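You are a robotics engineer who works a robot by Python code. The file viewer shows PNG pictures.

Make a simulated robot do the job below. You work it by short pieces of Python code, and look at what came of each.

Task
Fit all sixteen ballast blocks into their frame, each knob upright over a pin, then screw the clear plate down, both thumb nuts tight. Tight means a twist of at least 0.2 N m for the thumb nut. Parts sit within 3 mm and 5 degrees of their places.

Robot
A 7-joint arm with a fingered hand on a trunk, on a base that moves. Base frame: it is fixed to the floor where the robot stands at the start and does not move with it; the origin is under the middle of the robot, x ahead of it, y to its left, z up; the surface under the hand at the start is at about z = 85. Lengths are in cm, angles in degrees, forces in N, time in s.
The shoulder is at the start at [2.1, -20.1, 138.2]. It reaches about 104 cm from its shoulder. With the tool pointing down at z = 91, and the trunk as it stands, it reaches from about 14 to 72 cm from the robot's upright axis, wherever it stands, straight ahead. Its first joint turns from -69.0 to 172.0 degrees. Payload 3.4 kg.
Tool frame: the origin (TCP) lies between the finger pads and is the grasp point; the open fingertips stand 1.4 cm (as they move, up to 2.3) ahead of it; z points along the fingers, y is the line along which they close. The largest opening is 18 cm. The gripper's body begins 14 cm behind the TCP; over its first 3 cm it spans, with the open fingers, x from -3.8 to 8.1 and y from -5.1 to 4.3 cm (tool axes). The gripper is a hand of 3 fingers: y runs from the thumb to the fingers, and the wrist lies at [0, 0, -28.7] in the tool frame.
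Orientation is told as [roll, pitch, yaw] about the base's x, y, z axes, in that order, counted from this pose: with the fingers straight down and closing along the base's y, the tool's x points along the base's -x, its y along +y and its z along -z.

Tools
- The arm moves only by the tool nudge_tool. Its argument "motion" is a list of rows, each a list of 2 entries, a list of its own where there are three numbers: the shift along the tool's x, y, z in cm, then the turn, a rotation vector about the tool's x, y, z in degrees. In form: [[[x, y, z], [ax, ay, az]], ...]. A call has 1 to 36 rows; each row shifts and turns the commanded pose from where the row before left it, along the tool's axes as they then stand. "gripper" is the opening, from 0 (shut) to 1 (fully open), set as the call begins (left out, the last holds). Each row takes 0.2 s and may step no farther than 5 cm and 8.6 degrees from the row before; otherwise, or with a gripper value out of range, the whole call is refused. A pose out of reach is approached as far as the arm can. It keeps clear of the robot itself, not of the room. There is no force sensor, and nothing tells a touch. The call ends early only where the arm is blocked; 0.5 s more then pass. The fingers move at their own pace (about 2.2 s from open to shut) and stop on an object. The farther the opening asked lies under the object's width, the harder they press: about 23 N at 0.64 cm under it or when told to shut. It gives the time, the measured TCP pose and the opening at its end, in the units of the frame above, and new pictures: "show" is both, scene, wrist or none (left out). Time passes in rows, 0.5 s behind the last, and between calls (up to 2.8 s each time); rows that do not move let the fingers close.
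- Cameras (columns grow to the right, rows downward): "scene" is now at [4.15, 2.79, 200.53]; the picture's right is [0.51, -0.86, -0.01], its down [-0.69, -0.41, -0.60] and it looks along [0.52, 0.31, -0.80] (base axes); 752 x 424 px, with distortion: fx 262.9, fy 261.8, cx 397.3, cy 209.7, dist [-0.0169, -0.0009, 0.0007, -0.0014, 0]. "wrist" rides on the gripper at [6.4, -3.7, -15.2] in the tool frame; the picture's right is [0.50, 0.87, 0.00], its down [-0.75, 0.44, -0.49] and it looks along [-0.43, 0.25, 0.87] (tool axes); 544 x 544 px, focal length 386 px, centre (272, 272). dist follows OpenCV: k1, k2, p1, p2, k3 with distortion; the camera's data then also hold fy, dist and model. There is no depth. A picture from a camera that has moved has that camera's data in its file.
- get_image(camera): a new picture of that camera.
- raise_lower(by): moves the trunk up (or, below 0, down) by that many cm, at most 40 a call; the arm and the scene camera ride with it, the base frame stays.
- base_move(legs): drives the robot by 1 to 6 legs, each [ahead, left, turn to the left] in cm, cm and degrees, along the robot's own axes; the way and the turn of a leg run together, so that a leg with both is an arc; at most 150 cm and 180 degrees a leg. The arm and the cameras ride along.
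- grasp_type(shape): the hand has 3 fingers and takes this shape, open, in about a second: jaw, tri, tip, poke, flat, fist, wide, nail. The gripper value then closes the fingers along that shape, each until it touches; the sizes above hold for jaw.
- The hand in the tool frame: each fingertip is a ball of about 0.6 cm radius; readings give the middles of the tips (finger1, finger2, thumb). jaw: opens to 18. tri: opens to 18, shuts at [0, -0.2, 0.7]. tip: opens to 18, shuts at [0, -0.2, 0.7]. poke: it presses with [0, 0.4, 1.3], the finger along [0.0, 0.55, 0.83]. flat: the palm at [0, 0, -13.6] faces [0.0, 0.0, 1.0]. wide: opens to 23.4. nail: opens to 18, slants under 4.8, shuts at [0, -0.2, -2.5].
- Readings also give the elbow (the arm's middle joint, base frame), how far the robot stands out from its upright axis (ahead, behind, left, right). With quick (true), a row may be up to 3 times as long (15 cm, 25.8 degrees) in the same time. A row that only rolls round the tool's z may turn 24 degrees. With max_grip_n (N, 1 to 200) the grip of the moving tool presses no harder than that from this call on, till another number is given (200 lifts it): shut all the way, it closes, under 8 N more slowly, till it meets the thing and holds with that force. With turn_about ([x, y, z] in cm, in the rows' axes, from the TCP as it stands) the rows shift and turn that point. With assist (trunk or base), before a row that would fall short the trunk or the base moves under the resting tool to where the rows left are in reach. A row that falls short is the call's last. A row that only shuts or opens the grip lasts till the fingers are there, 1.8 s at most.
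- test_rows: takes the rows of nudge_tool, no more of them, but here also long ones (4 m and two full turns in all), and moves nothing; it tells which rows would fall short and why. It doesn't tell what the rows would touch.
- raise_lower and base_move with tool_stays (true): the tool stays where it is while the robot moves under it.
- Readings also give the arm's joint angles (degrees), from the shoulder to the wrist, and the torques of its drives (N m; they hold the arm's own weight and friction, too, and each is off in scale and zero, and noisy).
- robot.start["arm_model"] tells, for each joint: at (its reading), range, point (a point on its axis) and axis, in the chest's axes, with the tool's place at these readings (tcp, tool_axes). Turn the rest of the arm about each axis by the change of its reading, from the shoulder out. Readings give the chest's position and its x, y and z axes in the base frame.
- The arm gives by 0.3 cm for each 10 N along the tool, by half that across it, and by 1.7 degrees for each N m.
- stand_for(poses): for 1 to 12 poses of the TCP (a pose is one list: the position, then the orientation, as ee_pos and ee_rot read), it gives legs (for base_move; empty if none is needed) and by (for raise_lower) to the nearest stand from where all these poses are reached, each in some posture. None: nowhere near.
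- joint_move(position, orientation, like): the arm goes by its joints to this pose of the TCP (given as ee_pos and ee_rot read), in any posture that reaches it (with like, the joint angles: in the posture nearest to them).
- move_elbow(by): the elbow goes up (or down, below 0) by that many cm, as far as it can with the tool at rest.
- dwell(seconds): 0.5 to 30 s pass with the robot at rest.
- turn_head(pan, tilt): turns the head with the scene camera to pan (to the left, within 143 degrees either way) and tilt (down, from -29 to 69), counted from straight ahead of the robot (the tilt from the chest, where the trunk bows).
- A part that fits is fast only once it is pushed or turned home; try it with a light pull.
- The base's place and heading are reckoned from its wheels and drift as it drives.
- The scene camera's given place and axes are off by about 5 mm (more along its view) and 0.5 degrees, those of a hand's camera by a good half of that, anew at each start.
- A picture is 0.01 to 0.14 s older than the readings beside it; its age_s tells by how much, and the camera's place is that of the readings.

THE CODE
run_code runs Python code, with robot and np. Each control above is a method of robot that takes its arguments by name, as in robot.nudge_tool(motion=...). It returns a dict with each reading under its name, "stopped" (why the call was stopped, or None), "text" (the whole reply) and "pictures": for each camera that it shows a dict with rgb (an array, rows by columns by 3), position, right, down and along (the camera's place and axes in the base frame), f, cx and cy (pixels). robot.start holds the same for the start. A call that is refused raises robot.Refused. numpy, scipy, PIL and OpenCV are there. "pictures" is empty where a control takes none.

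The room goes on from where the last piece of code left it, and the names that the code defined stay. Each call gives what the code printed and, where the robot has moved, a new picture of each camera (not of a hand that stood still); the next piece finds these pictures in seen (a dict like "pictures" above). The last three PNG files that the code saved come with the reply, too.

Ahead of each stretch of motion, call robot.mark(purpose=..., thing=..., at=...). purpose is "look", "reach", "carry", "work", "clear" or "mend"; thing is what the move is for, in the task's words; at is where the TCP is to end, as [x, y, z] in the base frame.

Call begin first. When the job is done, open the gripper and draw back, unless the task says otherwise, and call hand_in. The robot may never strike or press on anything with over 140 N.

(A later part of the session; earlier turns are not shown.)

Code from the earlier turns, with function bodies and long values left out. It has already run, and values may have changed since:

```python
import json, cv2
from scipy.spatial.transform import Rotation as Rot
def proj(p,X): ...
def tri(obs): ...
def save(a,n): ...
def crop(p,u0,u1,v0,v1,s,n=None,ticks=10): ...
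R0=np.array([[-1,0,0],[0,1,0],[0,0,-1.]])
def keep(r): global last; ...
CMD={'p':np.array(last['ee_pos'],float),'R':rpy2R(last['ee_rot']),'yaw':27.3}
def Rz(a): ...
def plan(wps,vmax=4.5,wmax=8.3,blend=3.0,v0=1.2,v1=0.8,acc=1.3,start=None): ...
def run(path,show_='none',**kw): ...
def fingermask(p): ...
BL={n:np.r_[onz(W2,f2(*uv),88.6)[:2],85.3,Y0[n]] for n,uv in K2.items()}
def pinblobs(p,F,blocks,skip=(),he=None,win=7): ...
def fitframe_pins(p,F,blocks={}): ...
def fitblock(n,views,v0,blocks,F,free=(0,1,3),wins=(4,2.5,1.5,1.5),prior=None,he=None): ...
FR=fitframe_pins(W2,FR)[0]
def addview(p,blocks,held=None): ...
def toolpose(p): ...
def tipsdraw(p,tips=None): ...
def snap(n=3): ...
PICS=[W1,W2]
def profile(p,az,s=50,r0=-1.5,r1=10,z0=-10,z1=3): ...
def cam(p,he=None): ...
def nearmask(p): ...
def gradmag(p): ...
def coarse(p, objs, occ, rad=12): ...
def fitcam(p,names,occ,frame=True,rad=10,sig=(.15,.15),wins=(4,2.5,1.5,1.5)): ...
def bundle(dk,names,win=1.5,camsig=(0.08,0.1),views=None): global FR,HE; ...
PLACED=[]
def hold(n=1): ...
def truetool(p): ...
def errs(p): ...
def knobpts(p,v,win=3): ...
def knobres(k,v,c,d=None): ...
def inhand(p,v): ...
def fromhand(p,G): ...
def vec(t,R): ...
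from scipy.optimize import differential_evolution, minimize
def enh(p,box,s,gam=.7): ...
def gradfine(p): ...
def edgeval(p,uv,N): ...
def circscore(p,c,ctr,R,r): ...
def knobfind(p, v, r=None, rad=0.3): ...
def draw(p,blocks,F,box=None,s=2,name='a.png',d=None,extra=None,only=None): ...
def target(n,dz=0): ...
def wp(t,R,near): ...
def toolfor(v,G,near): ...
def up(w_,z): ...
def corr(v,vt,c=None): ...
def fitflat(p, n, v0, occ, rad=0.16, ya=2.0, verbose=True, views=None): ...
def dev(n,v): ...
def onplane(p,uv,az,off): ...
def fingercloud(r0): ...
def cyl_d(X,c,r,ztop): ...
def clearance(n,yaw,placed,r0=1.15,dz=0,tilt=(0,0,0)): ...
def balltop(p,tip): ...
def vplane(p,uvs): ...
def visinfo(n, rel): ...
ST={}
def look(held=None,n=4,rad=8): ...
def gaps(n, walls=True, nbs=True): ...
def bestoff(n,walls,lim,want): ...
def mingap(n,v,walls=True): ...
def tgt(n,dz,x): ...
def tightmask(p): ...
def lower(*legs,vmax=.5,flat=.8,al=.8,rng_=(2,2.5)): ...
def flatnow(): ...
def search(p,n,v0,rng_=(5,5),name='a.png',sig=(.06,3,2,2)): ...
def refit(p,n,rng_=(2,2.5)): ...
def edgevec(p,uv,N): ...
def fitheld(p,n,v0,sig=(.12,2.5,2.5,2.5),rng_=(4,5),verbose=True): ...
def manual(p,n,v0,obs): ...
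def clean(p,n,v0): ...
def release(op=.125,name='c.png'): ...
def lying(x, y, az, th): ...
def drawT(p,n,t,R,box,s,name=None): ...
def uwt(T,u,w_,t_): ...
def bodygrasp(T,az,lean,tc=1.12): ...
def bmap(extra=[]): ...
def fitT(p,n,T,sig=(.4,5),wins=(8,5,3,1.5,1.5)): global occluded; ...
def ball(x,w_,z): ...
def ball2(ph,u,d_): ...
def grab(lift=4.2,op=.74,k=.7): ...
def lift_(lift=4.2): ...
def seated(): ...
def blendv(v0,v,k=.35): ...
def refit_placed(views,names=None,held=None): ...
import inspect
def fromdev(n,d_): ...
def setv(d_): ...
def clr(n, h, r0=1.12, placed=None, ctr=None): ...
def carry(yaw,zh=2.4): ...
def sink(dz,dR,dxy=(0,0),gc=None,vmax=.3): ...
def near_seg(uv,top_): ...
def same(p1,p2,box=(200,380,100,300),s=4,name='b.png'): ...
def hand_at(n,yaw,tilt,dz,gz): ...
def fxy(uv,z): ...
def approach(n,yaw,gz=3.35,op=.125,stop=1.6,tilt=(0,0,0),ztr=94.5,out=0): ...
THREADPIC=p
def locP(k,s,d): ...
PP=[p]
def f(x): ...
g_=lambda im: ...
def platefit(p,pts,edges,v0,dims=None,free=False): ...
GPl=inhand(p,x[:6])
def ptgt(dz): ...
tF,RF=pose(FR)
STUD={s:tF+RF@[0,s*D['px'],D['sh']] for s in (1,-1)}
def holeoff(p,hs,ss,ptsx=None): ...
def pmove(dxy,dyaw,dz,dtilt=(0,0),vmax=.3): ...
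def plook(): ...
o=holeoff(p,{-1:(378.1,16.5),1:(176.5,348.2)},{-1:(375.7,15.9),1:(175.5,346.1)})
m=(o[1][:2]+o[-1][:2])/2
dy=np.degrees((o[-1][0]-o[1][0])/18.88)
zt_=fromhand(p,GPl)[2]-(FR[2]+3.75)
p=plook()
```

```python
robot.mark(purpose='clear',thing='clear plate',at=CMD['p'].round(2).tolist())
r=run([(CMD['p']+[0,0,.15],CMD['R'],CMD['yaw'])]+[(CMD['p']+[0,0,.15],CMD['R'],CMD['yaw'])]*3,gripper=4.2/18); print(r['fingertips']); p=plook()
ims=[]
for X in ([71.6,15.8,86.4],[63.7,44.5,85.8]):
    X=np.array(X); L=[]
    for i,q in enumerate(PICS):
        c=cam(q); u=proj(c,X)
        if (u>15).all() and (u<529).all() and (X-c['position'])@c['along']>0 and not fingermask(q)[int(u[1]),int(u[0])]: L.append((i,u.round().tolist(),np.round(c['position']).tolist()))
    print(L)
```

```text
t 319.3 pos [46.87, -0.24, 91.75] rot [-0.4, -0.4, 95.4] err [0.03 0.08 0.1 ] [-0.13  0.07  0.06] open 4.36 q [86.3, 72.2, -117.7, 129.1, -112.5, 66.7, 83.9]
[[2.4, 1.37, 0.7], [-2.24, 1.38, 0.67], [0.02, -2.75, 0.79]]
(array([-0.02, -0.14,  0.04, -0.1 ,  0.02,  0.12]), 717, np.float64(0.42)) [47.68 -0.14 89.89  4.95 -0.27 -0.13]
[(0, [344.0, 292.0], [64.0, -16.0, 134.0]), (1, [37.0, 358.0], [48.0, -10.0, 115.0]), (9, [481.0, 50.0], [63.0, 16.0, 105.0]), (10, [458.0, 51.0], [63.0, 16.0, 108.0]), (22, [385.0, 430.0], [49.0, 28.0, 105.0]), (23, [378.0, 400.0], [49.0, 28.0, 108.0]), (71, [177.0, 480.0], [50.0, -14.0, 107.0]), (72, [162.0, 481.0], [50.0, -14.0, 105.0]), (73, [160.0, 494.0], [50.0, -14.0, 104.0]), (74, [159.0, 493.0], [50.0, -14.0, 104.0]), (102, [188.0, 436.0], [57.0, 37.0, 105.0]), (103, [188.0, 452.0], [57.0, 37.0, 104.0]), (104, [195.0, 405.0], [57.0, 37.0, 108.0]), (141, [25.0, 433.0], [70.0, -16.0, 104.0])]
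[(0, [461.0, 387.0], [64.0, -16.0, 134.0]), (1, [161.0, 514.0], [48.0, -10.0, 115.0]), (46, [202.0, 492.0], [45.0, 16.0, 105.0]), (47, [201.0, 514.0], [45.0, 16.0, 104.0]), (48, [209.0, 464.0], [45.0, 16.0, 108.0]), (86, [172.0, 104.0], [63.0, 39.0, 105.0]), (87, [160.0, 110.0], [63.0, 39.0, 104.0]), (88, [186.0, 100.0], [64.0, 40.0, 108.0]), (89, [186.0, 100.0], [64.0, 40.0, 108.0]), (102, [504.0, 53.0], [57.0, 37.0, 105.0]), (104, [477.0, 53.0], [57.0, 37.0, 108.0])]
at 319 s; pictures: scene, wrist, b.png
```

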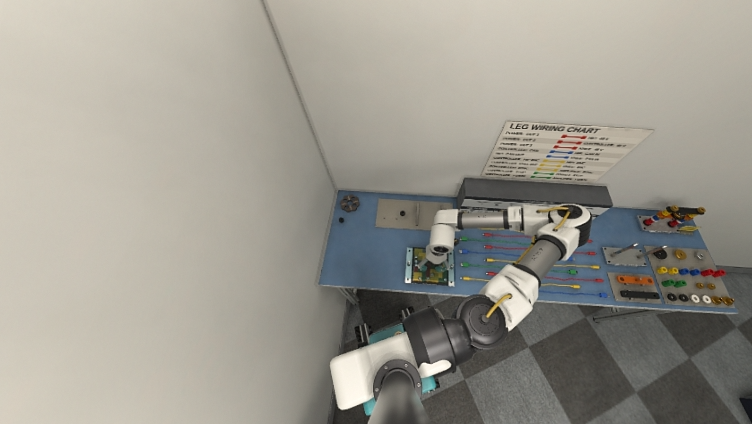

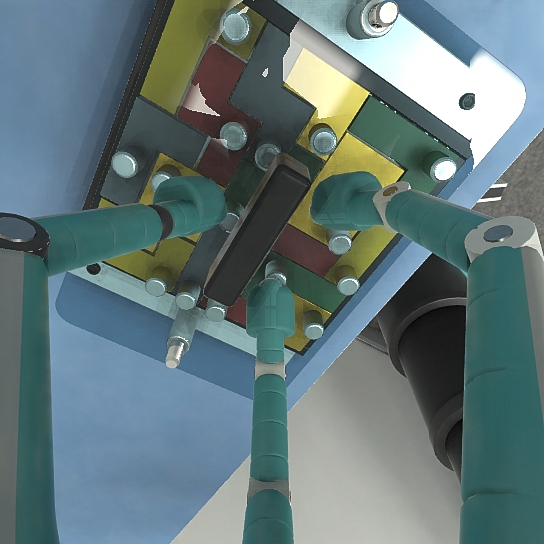

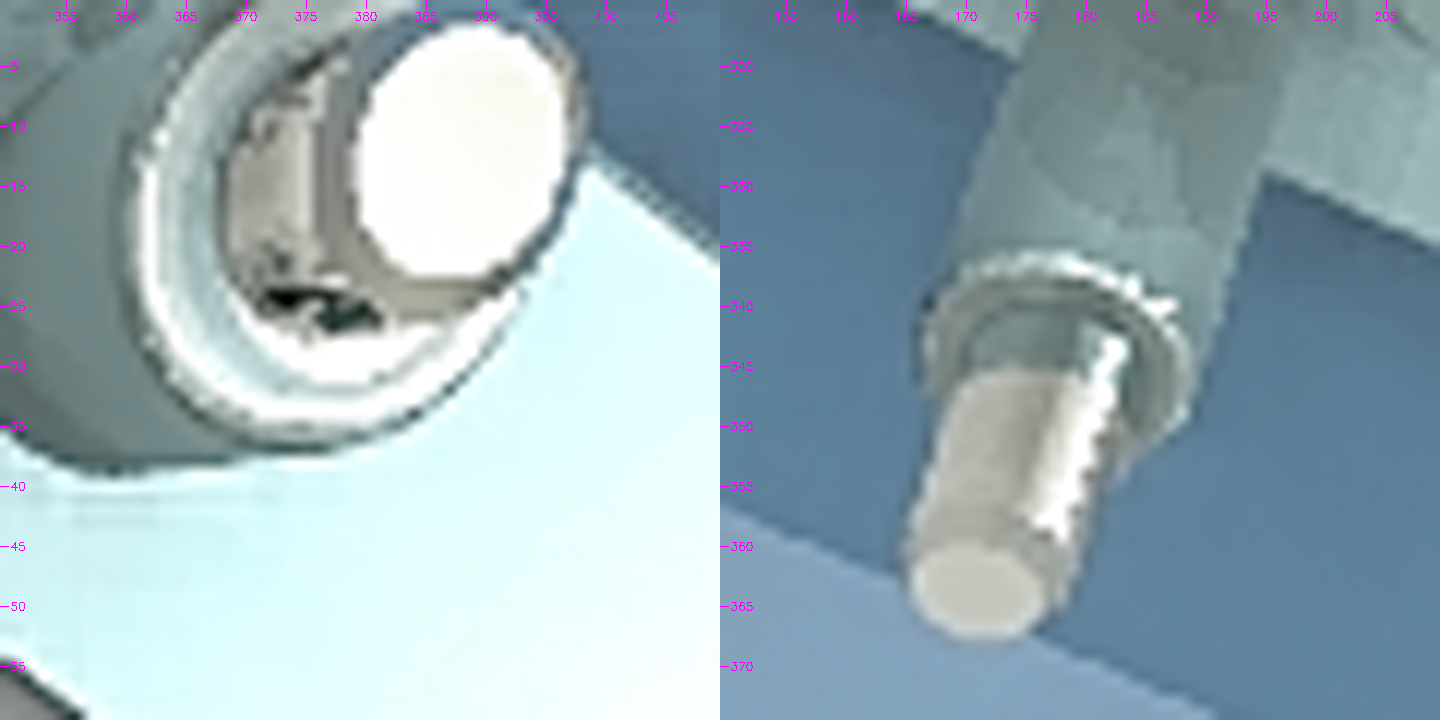

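```python
gg=lambda im:(255*(im/255.)**.55).astype(np.uint8)
BX=[(9,(481,50)),(22,(385,430)),(102,(188,436)),(86,(168,104)),(102,(504,53)),(46,(202,492))]
ims=[]
for i,(u,v_) in BX: ims.append(gg(crop(PICS[i],u-40,u+40,v_-40,v_+40,6,None,10)))
save(np.vstack([np.hstack(ims[:3]),np.hstack(ims[3:])]),'a.png')
save(g_(crop(THREADPIC,290,340,240,300,18,None,5)),'b.png')
```

```text
at 319 s; pictures: a.png, b.png
```

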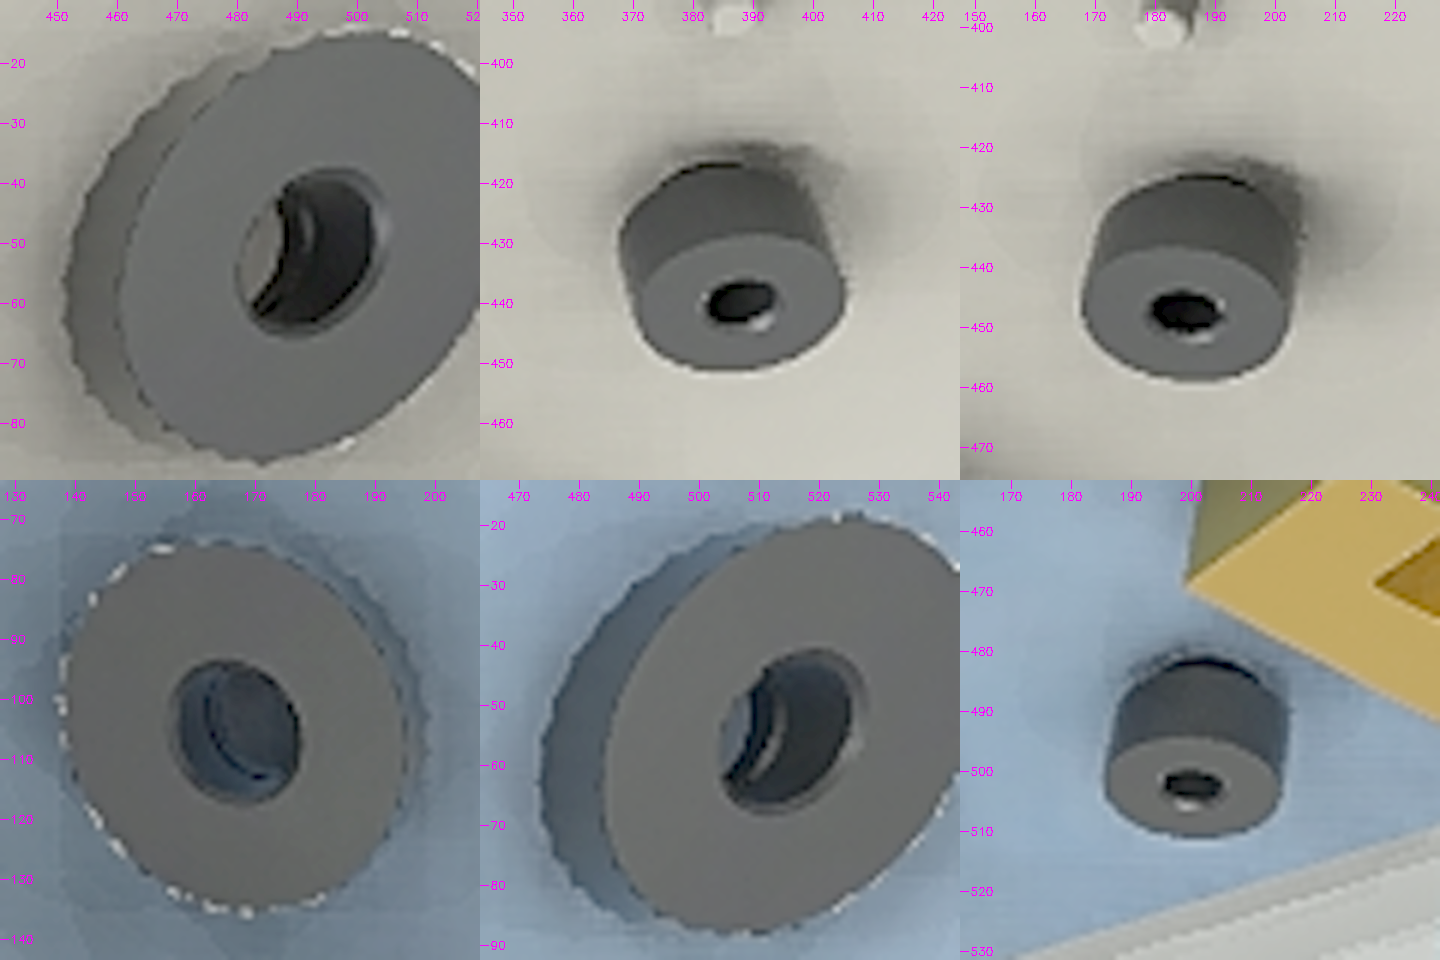

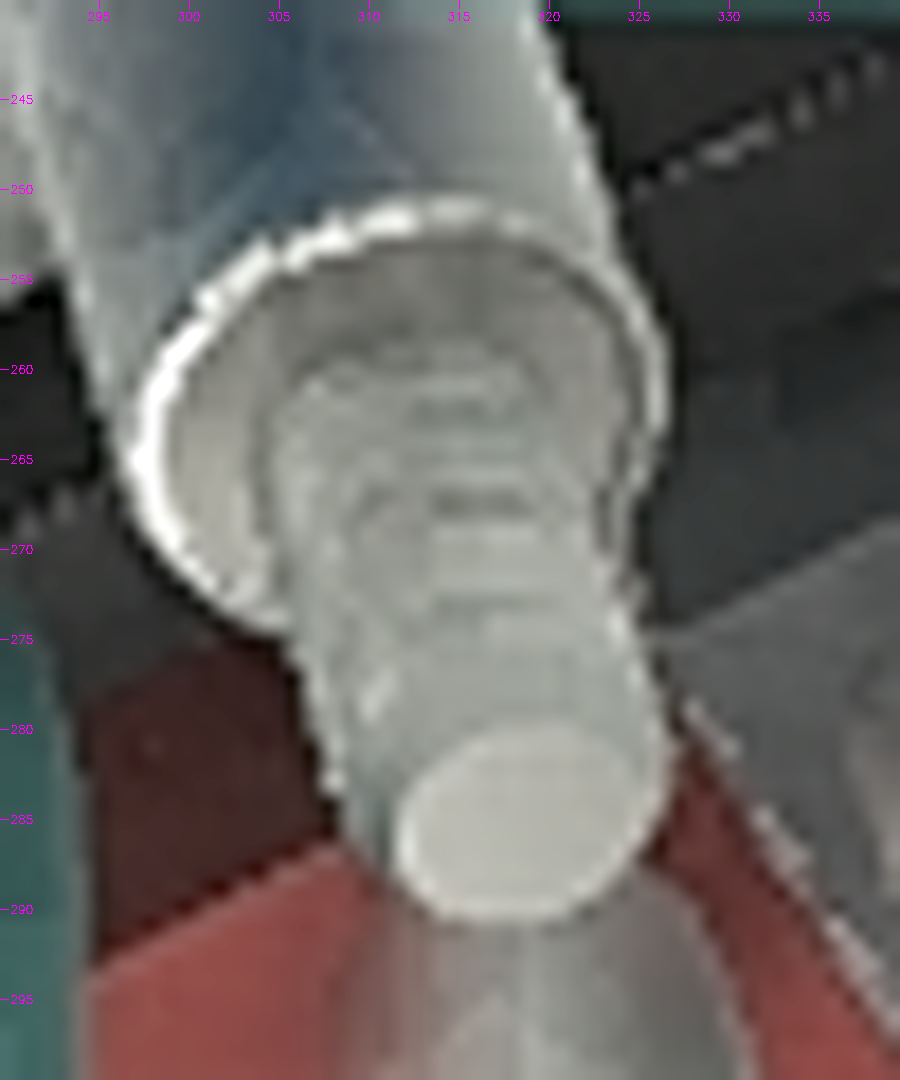

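```python
NA,ra=tri([(cam(PICS[9]),np.array([492.7,51.5])),(cam(PICS[22]),np.array([388,440.])),(cam(PICS[102]),np.array([185.2,447.7]))]); print(NA,ra)
NB,rb=tri([(cam(PICS[86]),np.array([167,105.3])),(cam(PICS[102]),np.array([515.8,54.3])),(cam(PICS[46]),np.array([200.3,502.6]))]); print(NB,rb)
TH_=np.linspace(0,2*np.pi,48,endpoint=False); CI=np.c_[np.cos(TH_),np.sin(TH_),0*TH_]
def ring(o,c,box,s,X,r,col,R=np.eye(3)):
    for u,v_ in (proj(c,X+r*CI@R.T)-[box[0],box[2]]+.5)*s: cv2.circle(o,(int(u),int(v_)),1,col,-1)
ims=[]
for k,(i,(u,v_)) in enumerate(BX):
    if k in(0,4): u+=8 if k==0 else 0
    box=(u-40,u+40,v_-40,v_+40); o=gg(crop(PICS[i],*box,6,None,0)).copy(); c=cam(PICS[i]); N=NA if k<3 else NB
    ring(o,c,box,6,N,1.2,(255,0,255)); ring(o,c,box,6,N,.45,(255,0,255)); ring(o,c,box,6,N-[0,0,1.2],1.2,(0,255,255)); ims.append(o)
save(np.vstack([np.hstack(ims[:3]),np.hstack(ims[3:])]),'a.png')
```

```text
[71.68 15.74 87.23] [array([-0.6, -0. ]), array([-0.1,  0.7]), array([ 0.4, -0.4])]
[63.75 44.52 86.65] [array([-0.2,  0.3]), array([-0.3,  0.1]), array([-0.2,  0. ])]
at 319 s; pictures: a.png
```

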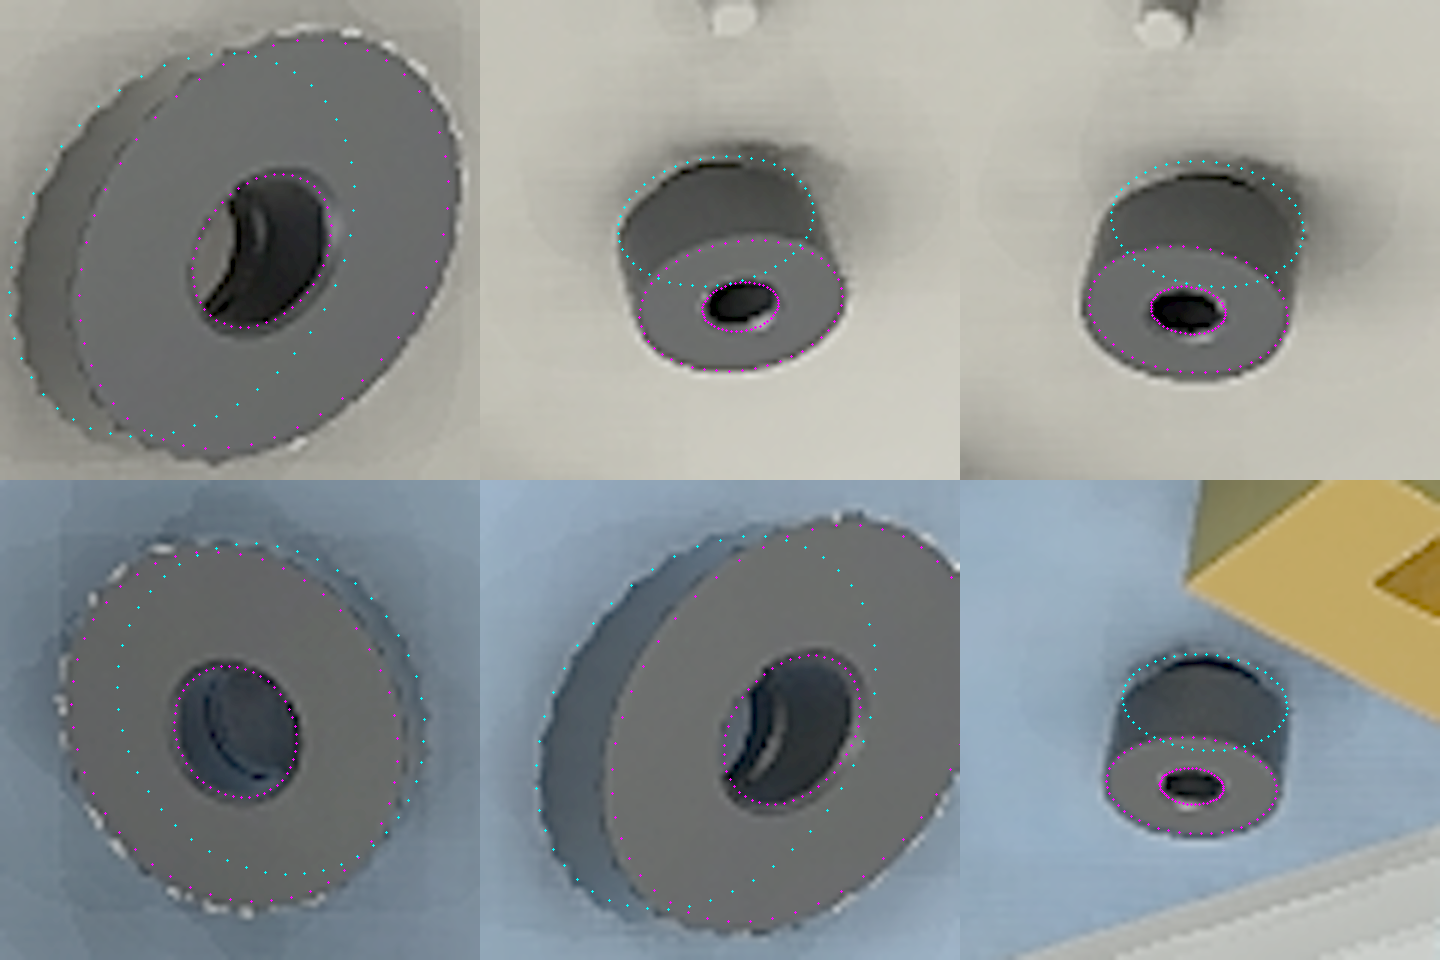

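```python
def nutfit(p,X0,R=np.eye(3),rad=.4,name='a.png',zfree=False,s=7):
    c=cam(p); fm=fingermask(p); T_=np.c_[-np.sin(TH_),np.cos(TH_),0*TH_]*.05; pre=[]
    for r_,w_ in ((1.25,1.),(.47,1.)):
        L=r_*CI@R.T; uv=proj(c,X0+L); T=proj(c,X0+L+T_@R.T)-uv; N=np.c_[T[:,1],-T[:,0]]/np.linalg.norm(T,axis=1)[:,None]; pre.append((L,N,w_))
    def sc(x):
        s_=0
        for L,N,w_ in pre:
            uv=proj(c,X0+R@np.r_[x[:2],x[2] if zfree else 0]+L); ui=np.clip(uv.round().astype(int),0,543); ok=~fm[ui[:,1],ui[:,0]]
            if ok.any(): s_+=w_*np.sqrt(np.minimum(edgeval(p,uv[ok],N[ok]),25)).sum()
        return s_
    g=np.linspace(-rad,rad,17); b=max((sc([a,b,0]),a,b) for a in g for b in g); x=np.r_[b[1:],0]
    x=minimize(lambda x:-sc(x),x,method='Nelder-Mead',options=dict(xatol=.003,fatol=.01,initial_simplex=np.r_[[x],x+np.diag([.02,.02,.05])])).x
    X=X0+R@np.r_[x[:2],x[2] if zfree else 0]
    if name:
        u=proj(c,X).round().astype(int); box=(u[0]-70,u[0]+70,u[1]-70,u[1]+70); o=gg(crop(p,*box,s,None,0)).copy()
        ring(o,c,box,s,X,1.25,(255,0,255),R); ring(o,c,box,s,X,.47,(255,0,255),R); ring(o,c,box,s,X-R[:,2]*1.0,1.25,(0,255,255),R); save(o,name)
    return X
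GN=np.array([0,-.02,.12])  # nut's top centre in the tool frame
def nut_approach(N,yaw,tilt=(0,0,0),ztr=95.2):
    R=Rot.from_rotvec(tilt,degrees=True).as_matrix()@Rz(yaw)@R0; g=N-R@GN; w_=(g+[0,0,1.9],yaw,np.array(tilt,float))
    robot.mark(purpose='reach',thing='thumb nut',at=g.round(2).tolist()); c=wp(CMD['p'],CMD['R'],CMD['yaw'])
    run(plan([up(c,ztr),up(w_,ztr-.5),w_],v0=.9,blend=1.8),gripper=3.7/18); print(last['fingertips'])
    p=snap(6); tightmask(p); p['dv']=np.zeros(6); X=nutfit(p,N); tt,RR=truetool(p); ST.clear(); ST['d']=X-(tt+RR@GN); ST['p']=p; print('nut',X,'to go',ST['d'],'true-cmd',tt-CMD['p'])
nut_approach(NA,240)
```

```text
t 324.6 pos [71.66, 15.68, 89.11] rot [-0.1, -0.1, -120.2] err [-0.04 -0.05 -0.14] [-0.04  0.14 -0.2 ] open 3.77 q [83.0, 41.0, -110.5, 72.9, -88.0, 64.5, -90.0]
[[2.16, 1.12, 0.7], [-2.09, 1.26, 0.67], [0.06, -2.58, 0.7]]
nut [71.74 15.61 87.23] to go [-0.07 -0.04 -1.92] true-cmd [ 0.13 -0.09  0.02]
at 325 s; pictures: scene, wrist, a.png
```

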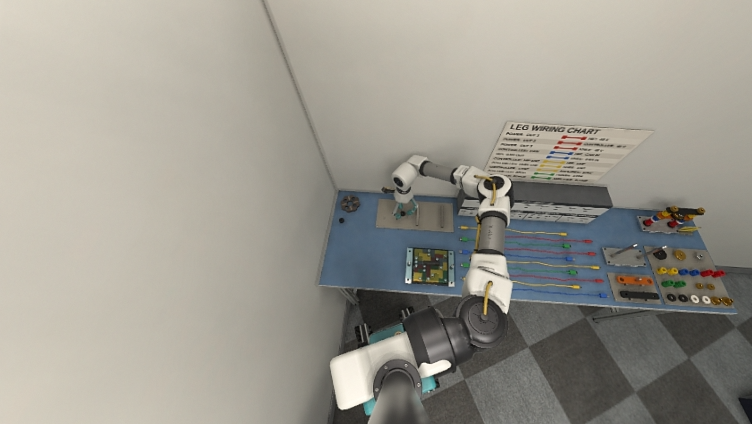

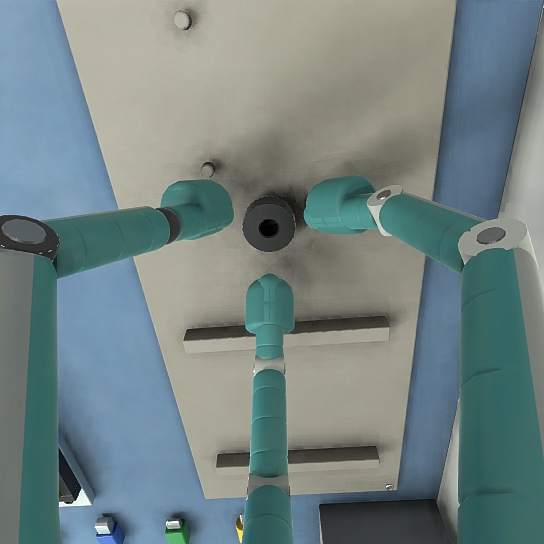

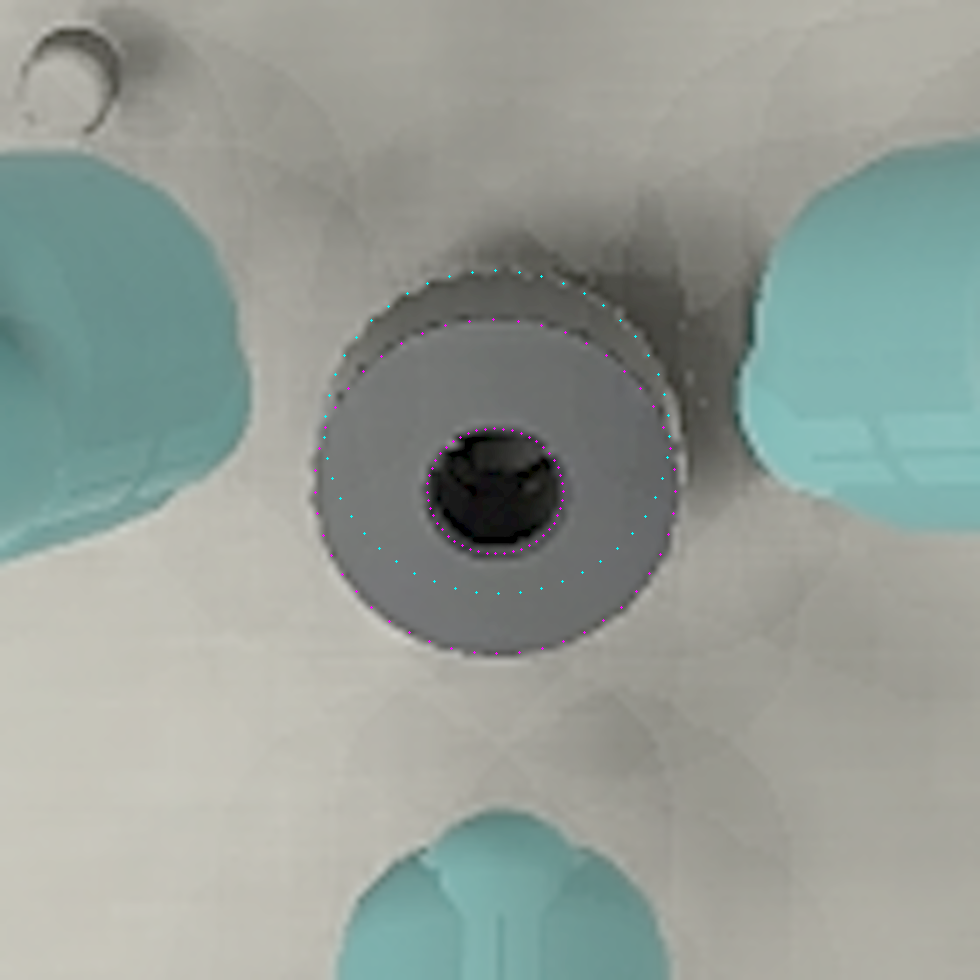

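```python
def nut_grab(op=2.05,k=.7):
    c=wp(CMD['p'],CMD['R'],CMD['yaw']); d_=ST['d'].copy(); d_[:2]*=k
    run(plan([(c[0]+d_,)+c[1:]],vmax=1,v0=.7,v1=.45))
    r=run(hold(),gripper=op/18,max_grip_n=200); print(r['fingertips'])
    return nut_inhand()
def nut_inhand(p=None,zfree=False):
    if p is None: p=snap(6); tightmask(p); p['dv']=np.zeros(6)
    tt,RR=truetool(p); X=nutfit(p,tt+RR@ST.get('gn',GN),RR@R0.T@Rz(-CMD['yaw']),rad=.3,zfree=zfree); ST['gn']=RR.T@(X-tt); ST['p']=p; print('nut in hand',ST['gn'],'at',X); return X
nut_grab()
```

```text
t 325.7 pos [71.8, 15.64, 87.3] rot [-0.1, -0.1, -120.2] err [ 0.15 -0.06 -0.03] [-0.04  0.14 -0.2 ] open 3.77 q [82.6, 40.0, -112.5, 71.5, -87.0, 62.4, -90.5]
t 327.1 pos [71.83, 15.6, 87.25] rot [-0.1, -0.1, -120.2] err [ 0.18 -0.1  -0.08] [-0.04  0.14 -0.2 ] open 2.65 q [82.6, 40.1, -112.5, 71.4, -87.0, 62.4, -90.6]
[[1.28, 0.83, 0.59], [-1.4, 0.87, 0.66], [0.04, -1.55, 0.54]]
nut in hand [-0.1  -0.03  0.12] at [71.73 15.59 87.19]
at 327 s; pictures: scene, wrist, a.png
```

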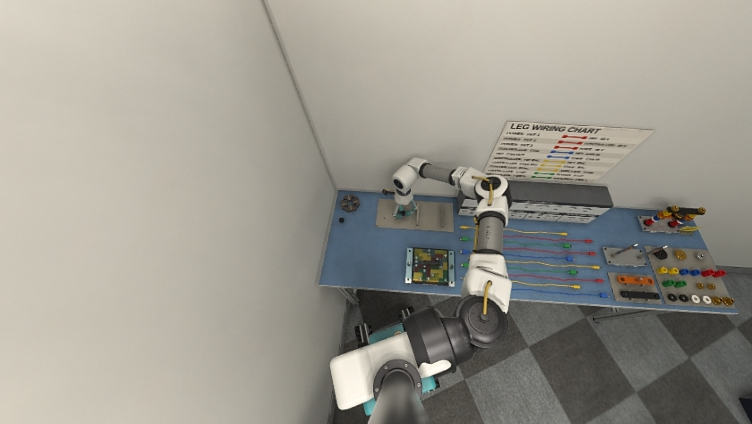

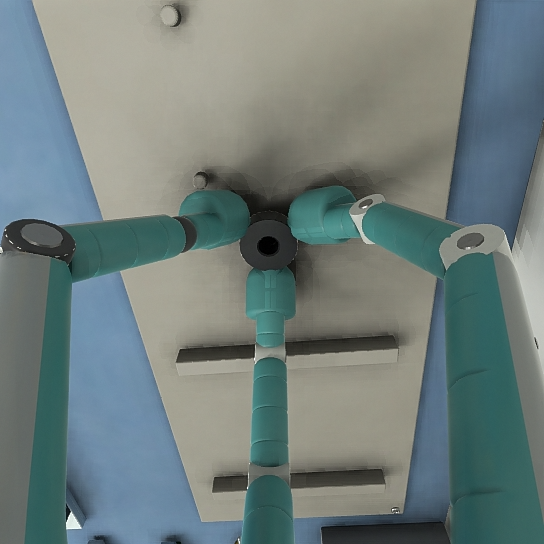

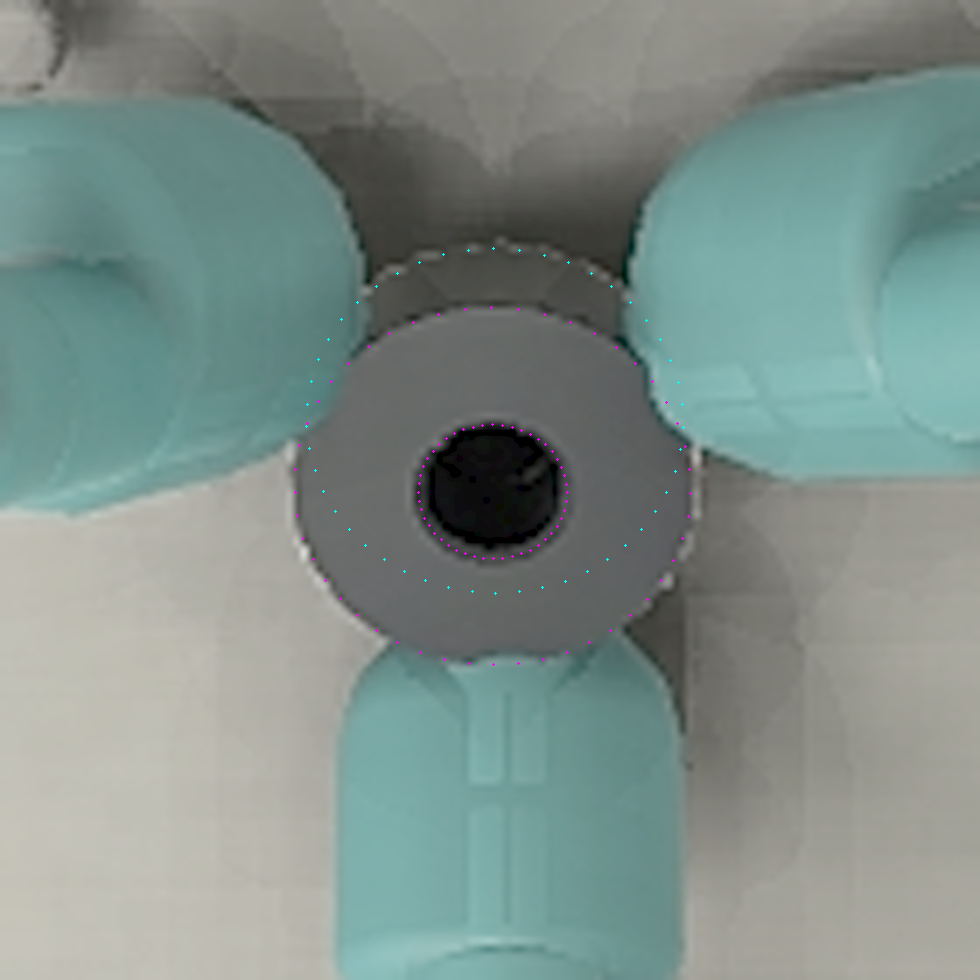

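```python
def nut_carry(s,yaw,up_=.55):
    R=Rz(yaw)@R0; g=STUD[s]+[0,0,1.47+up_]-R@ST['gn']; w_=(g-[.08,0,0],yaw,np.zeros(3))
    robot.mark(purpose='carry',thing='thumb nut',at=(g-[0,0,up_]).round(2).tolist()); c=wp(CMD['p'],CMD['R'],CMD['yaw'])
    r=run(plan([up(c,94.8),up(w_,95.2),w_],v0=.6,acc=.9,v1=.35,vmax=4,blend=2)); print(r['fingertips'],r['joints allow a turn about the tool\'s z of'] if 'joints allow a turn about the tool\'s z of' in r else '')
    return nut_look(s)
def nut_look(s,zfree=False):
    p=snap(6); tightmask(p); print(fitcam(p,PLACED,dict(BL),rad=6)); tt,RR=truetool(p); print('true-cmd',tt-CMD['p'],Rot.from_matrix(RR@CMD['R'].T).as_rotvec(degrees=True))
    X=nut_inhand(p,zfree); print('nut top - stud top',X-STUD[s]); ST['X']=X; return X
nut_carry(-1,335)
```

```text
t 334.3 pos [48.24, -9.44, 93.05] rot [0.0, 0.1, -25.1] err [-0.07  0.05 -0.01] [ 0.04  0.09 -0.1 ] open 2.58 q [-30.9, 100.9, -4.8, 128.8, -107.0, 56.3, -170.9]
[[1.17, 0.67, 0.6], [-1.36, 0.71, 0.57], [0.07, -1.74, 0.54]] [340.0, -30.0]
(array([-0.18,  0.06, -0.01,  0.15,  0.05,  0.19]), 696, np.float64(0.42))
true-cmd [ 0.02  0.03 -0.  ] [ 0.23  0.36 -0.21]
nut in hand [-0.16 -0.19  0.12] at [48.4  -9.7  92.94]
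nut top - stud top [-0.07 -0.13  2.02]
at 334 s; pictures: scene, wrist, a.png
```

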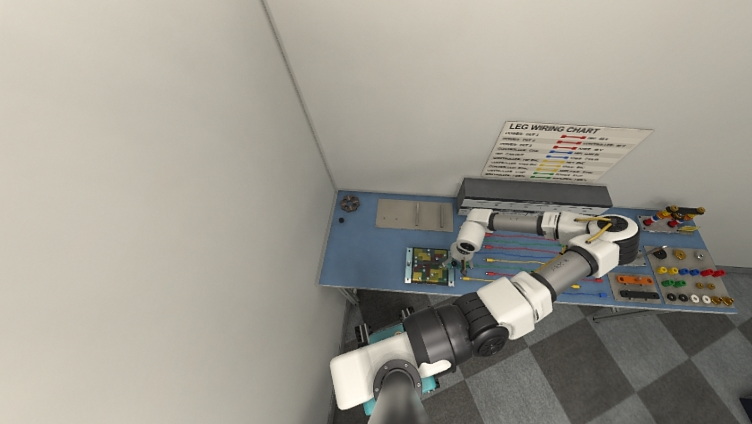

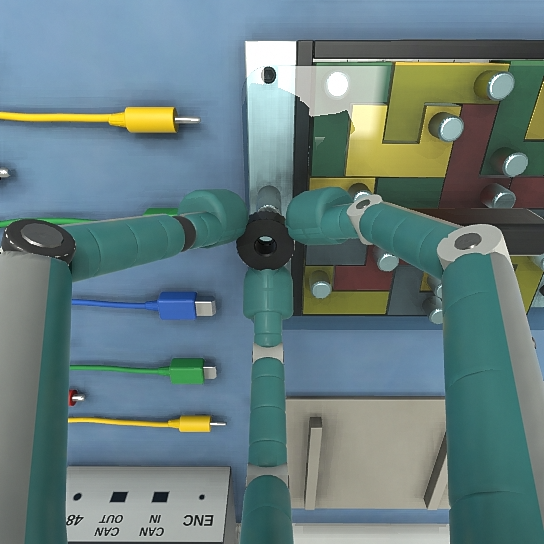

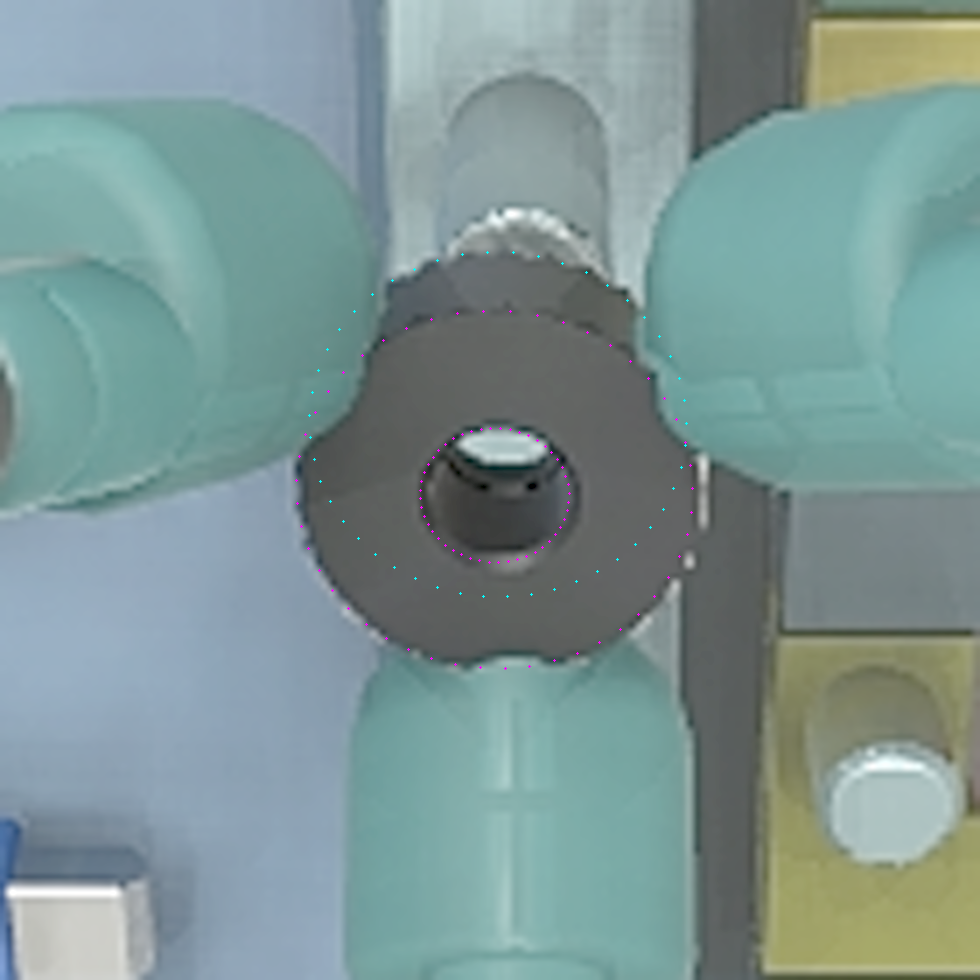

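```python
src=inspect.getsource(nutfit).replace('1.25','1.285').replace('.47','.5'); exec(src)
X=nut_inhand(ST['p']); print(X-STUD[-1])
def nut_move(d_,dyaw=0,**kw):
    c=wp(CMD['p'],CMD['R'],CMD['yaw']); return run(plan([(c[0]+d_,)+c[1:]],vmax=.3,v0=.25,v1=.15,acc=.1),**kw)
d_=STUD[-1]+[0,0,1.47+.08]-X; d_[:2]*=.9
nut_move(d_); nut_look(-1)
```

```text
nut in hand [-0.18 -0.16  0.12] at [48.42 -9.68 92.94]
[-0.05 -0.11  2.02]
t 335.3 pos [48.22, -9.37, 92.57] rot [0.1, 0.1, -25.1] err [-0.14  0.02 -0.03] [ 0.13  0.05 -0.1 ] open 2.58 q [-34.9, 101.6, -1.8, 128.5, -107.5, 55.4, -169.9]
(array([ 0.  ,  0.01, -0.02,  0.18,  0.04,  0.14]), 718, np.float64(0.39))
true-cmd [-0.05  0.09  0.02] [ 0.19  0.25 -0.22]
nut in hand [-0.18 -0.17  0.12] at [48.4  -9.53 92.49]
nut top - stud top [-0.08  0.04  1.57]
at 335 s; pictures: scene, wrist, a.png
```

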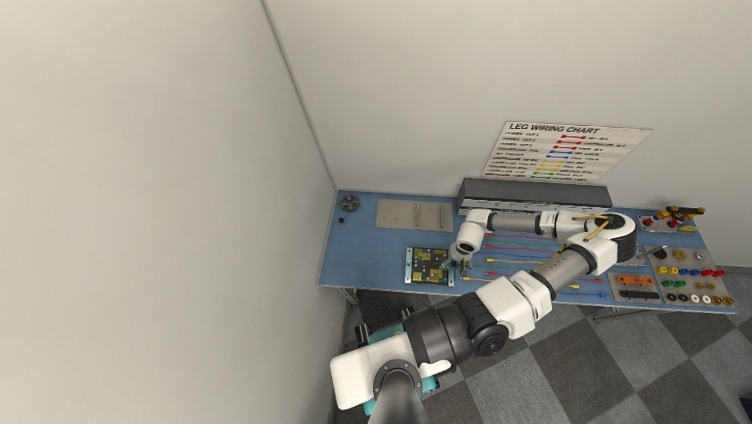

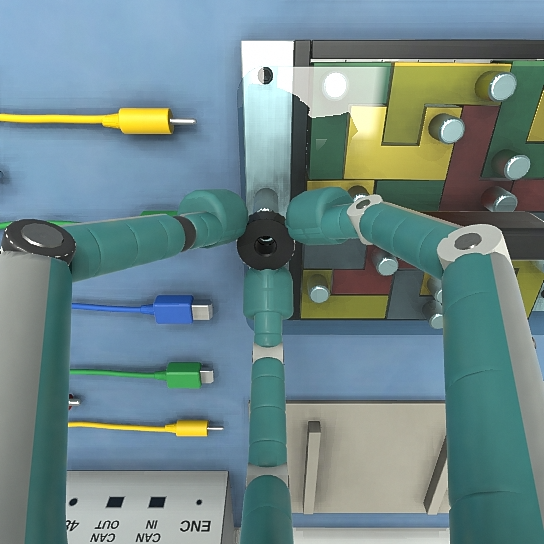

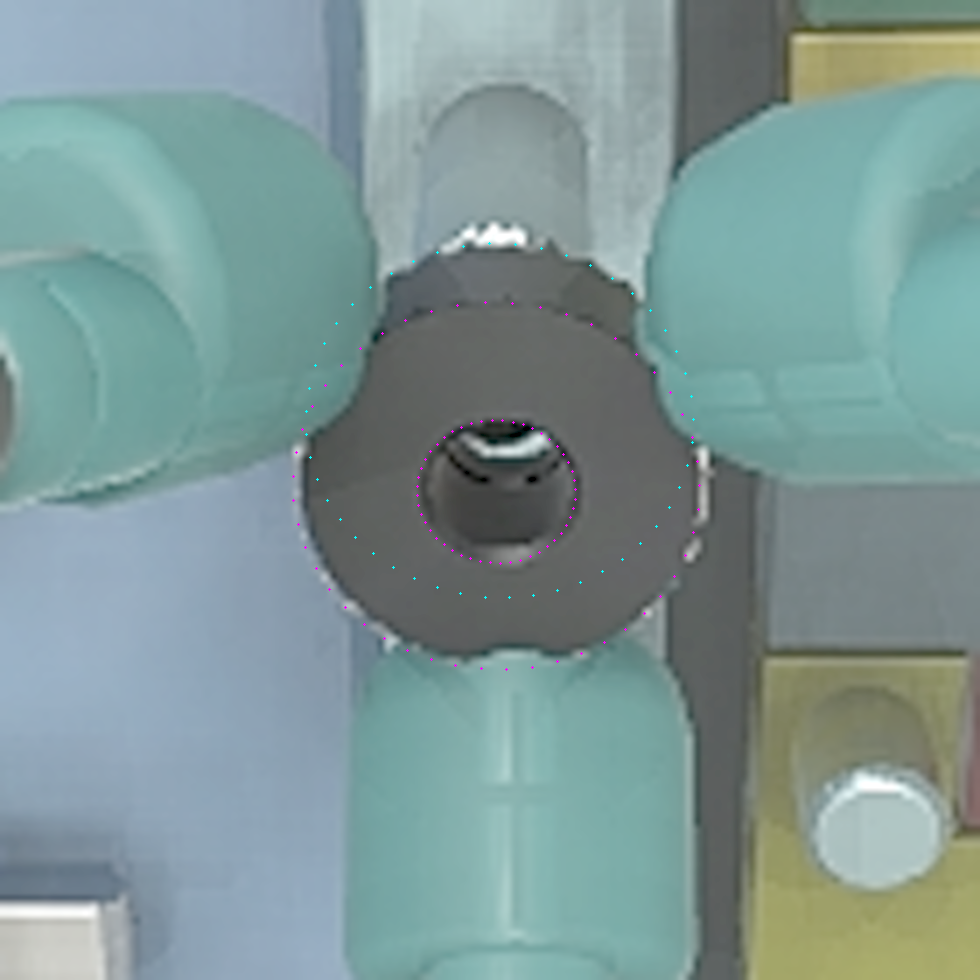

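```python
robot.mark(purpose='work',thing='thumb nut',at=(CMD['p']-[0,0,1.1]).round(2).tolist())
r=nut_move(np.array([.04,-.02,-.42])); print(r['fingertips'],r['joint torques']); nut_look(-1)
```

```text
t 336.4 pos [48.48, -9.4, 92.31] rot [0.1, 0.1, -25.1] err [0.08 0.01 0.13] [ 0.13  0.05 -0.1 ] open 2.54 q [-36.4, 101.1, -0.4, 127.9, -107.8, 55.4, -170.3]
[[1.17, 0.67, 0.6], [-1.36, 0.71, 0.57], [0.07, -1.74, 0.54]] [7.41, 11.79, 5.63, 2.23, 0.62, -0.08, 0.03]
(array([-0.16,  0.04,  0.08,  0.08,  0.41,  0.34]), 653, np.float64(0.39))
true-cmd [ 0.08 -0.   -0.05] [ 0.66  0.16 -0.23]
nut in hand [-0.09 -0.17  0.12] at [48.48 -9.6  92.01]
nut top - stud top [ 0.01 -0.04  1.08]
at 336 s; pictures: scene, wrist, a.png
```

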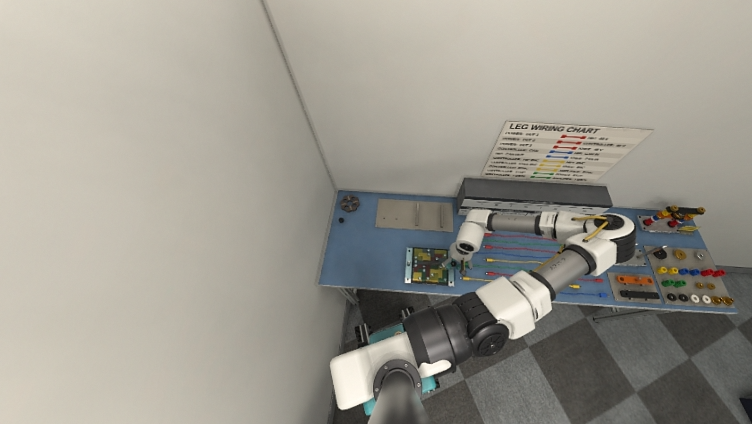

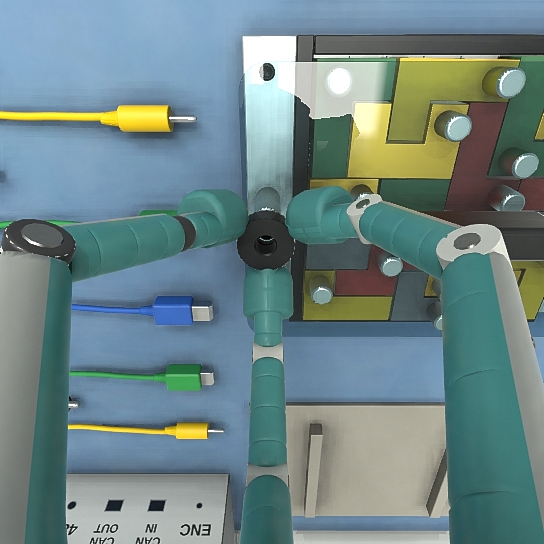

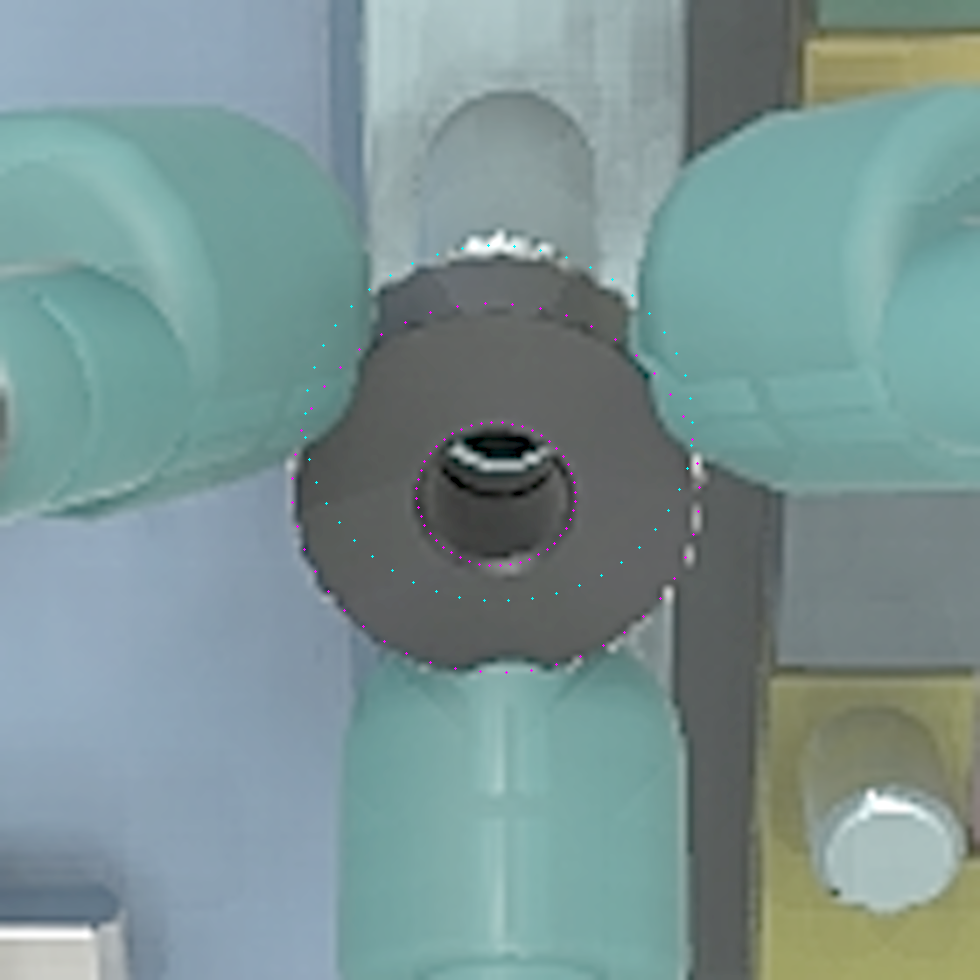

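```python
ims=[gg(crop(q,230,300,175,285,7,None,10)) for q in PICS[-3:]]
save(np.hstack(ims),'a.png')
for q in PICS[-3:]: print(q['read']['ee_pos'],q['cmd']['p'],q['read']['joint torques'],truetool(q)[0])
```

```text
[48.24, -9.44, 93.05] [48.31 -9.49 93.06] [7.18, 12.89, 5.93, 2.09, 0.55, 0.0, 0.07] [48.33 -9.46 93.06]
[48.22, -9.37, 92.57] [48.36 -9.39 92.6 ] [7.56, 12.84, 5.38, 1.84, 0.59, -0.14, 0.03] [48.3  -9.3  92.62]
[48.48, -9.4, 92.31] [48.4  -9.41 92.18] [7.41, 11.79, 5.63, 2.23, 0.62, -0.08, 0.03] [48.48 -9.42 92.13]
at 336 s; pictures: a.png
```

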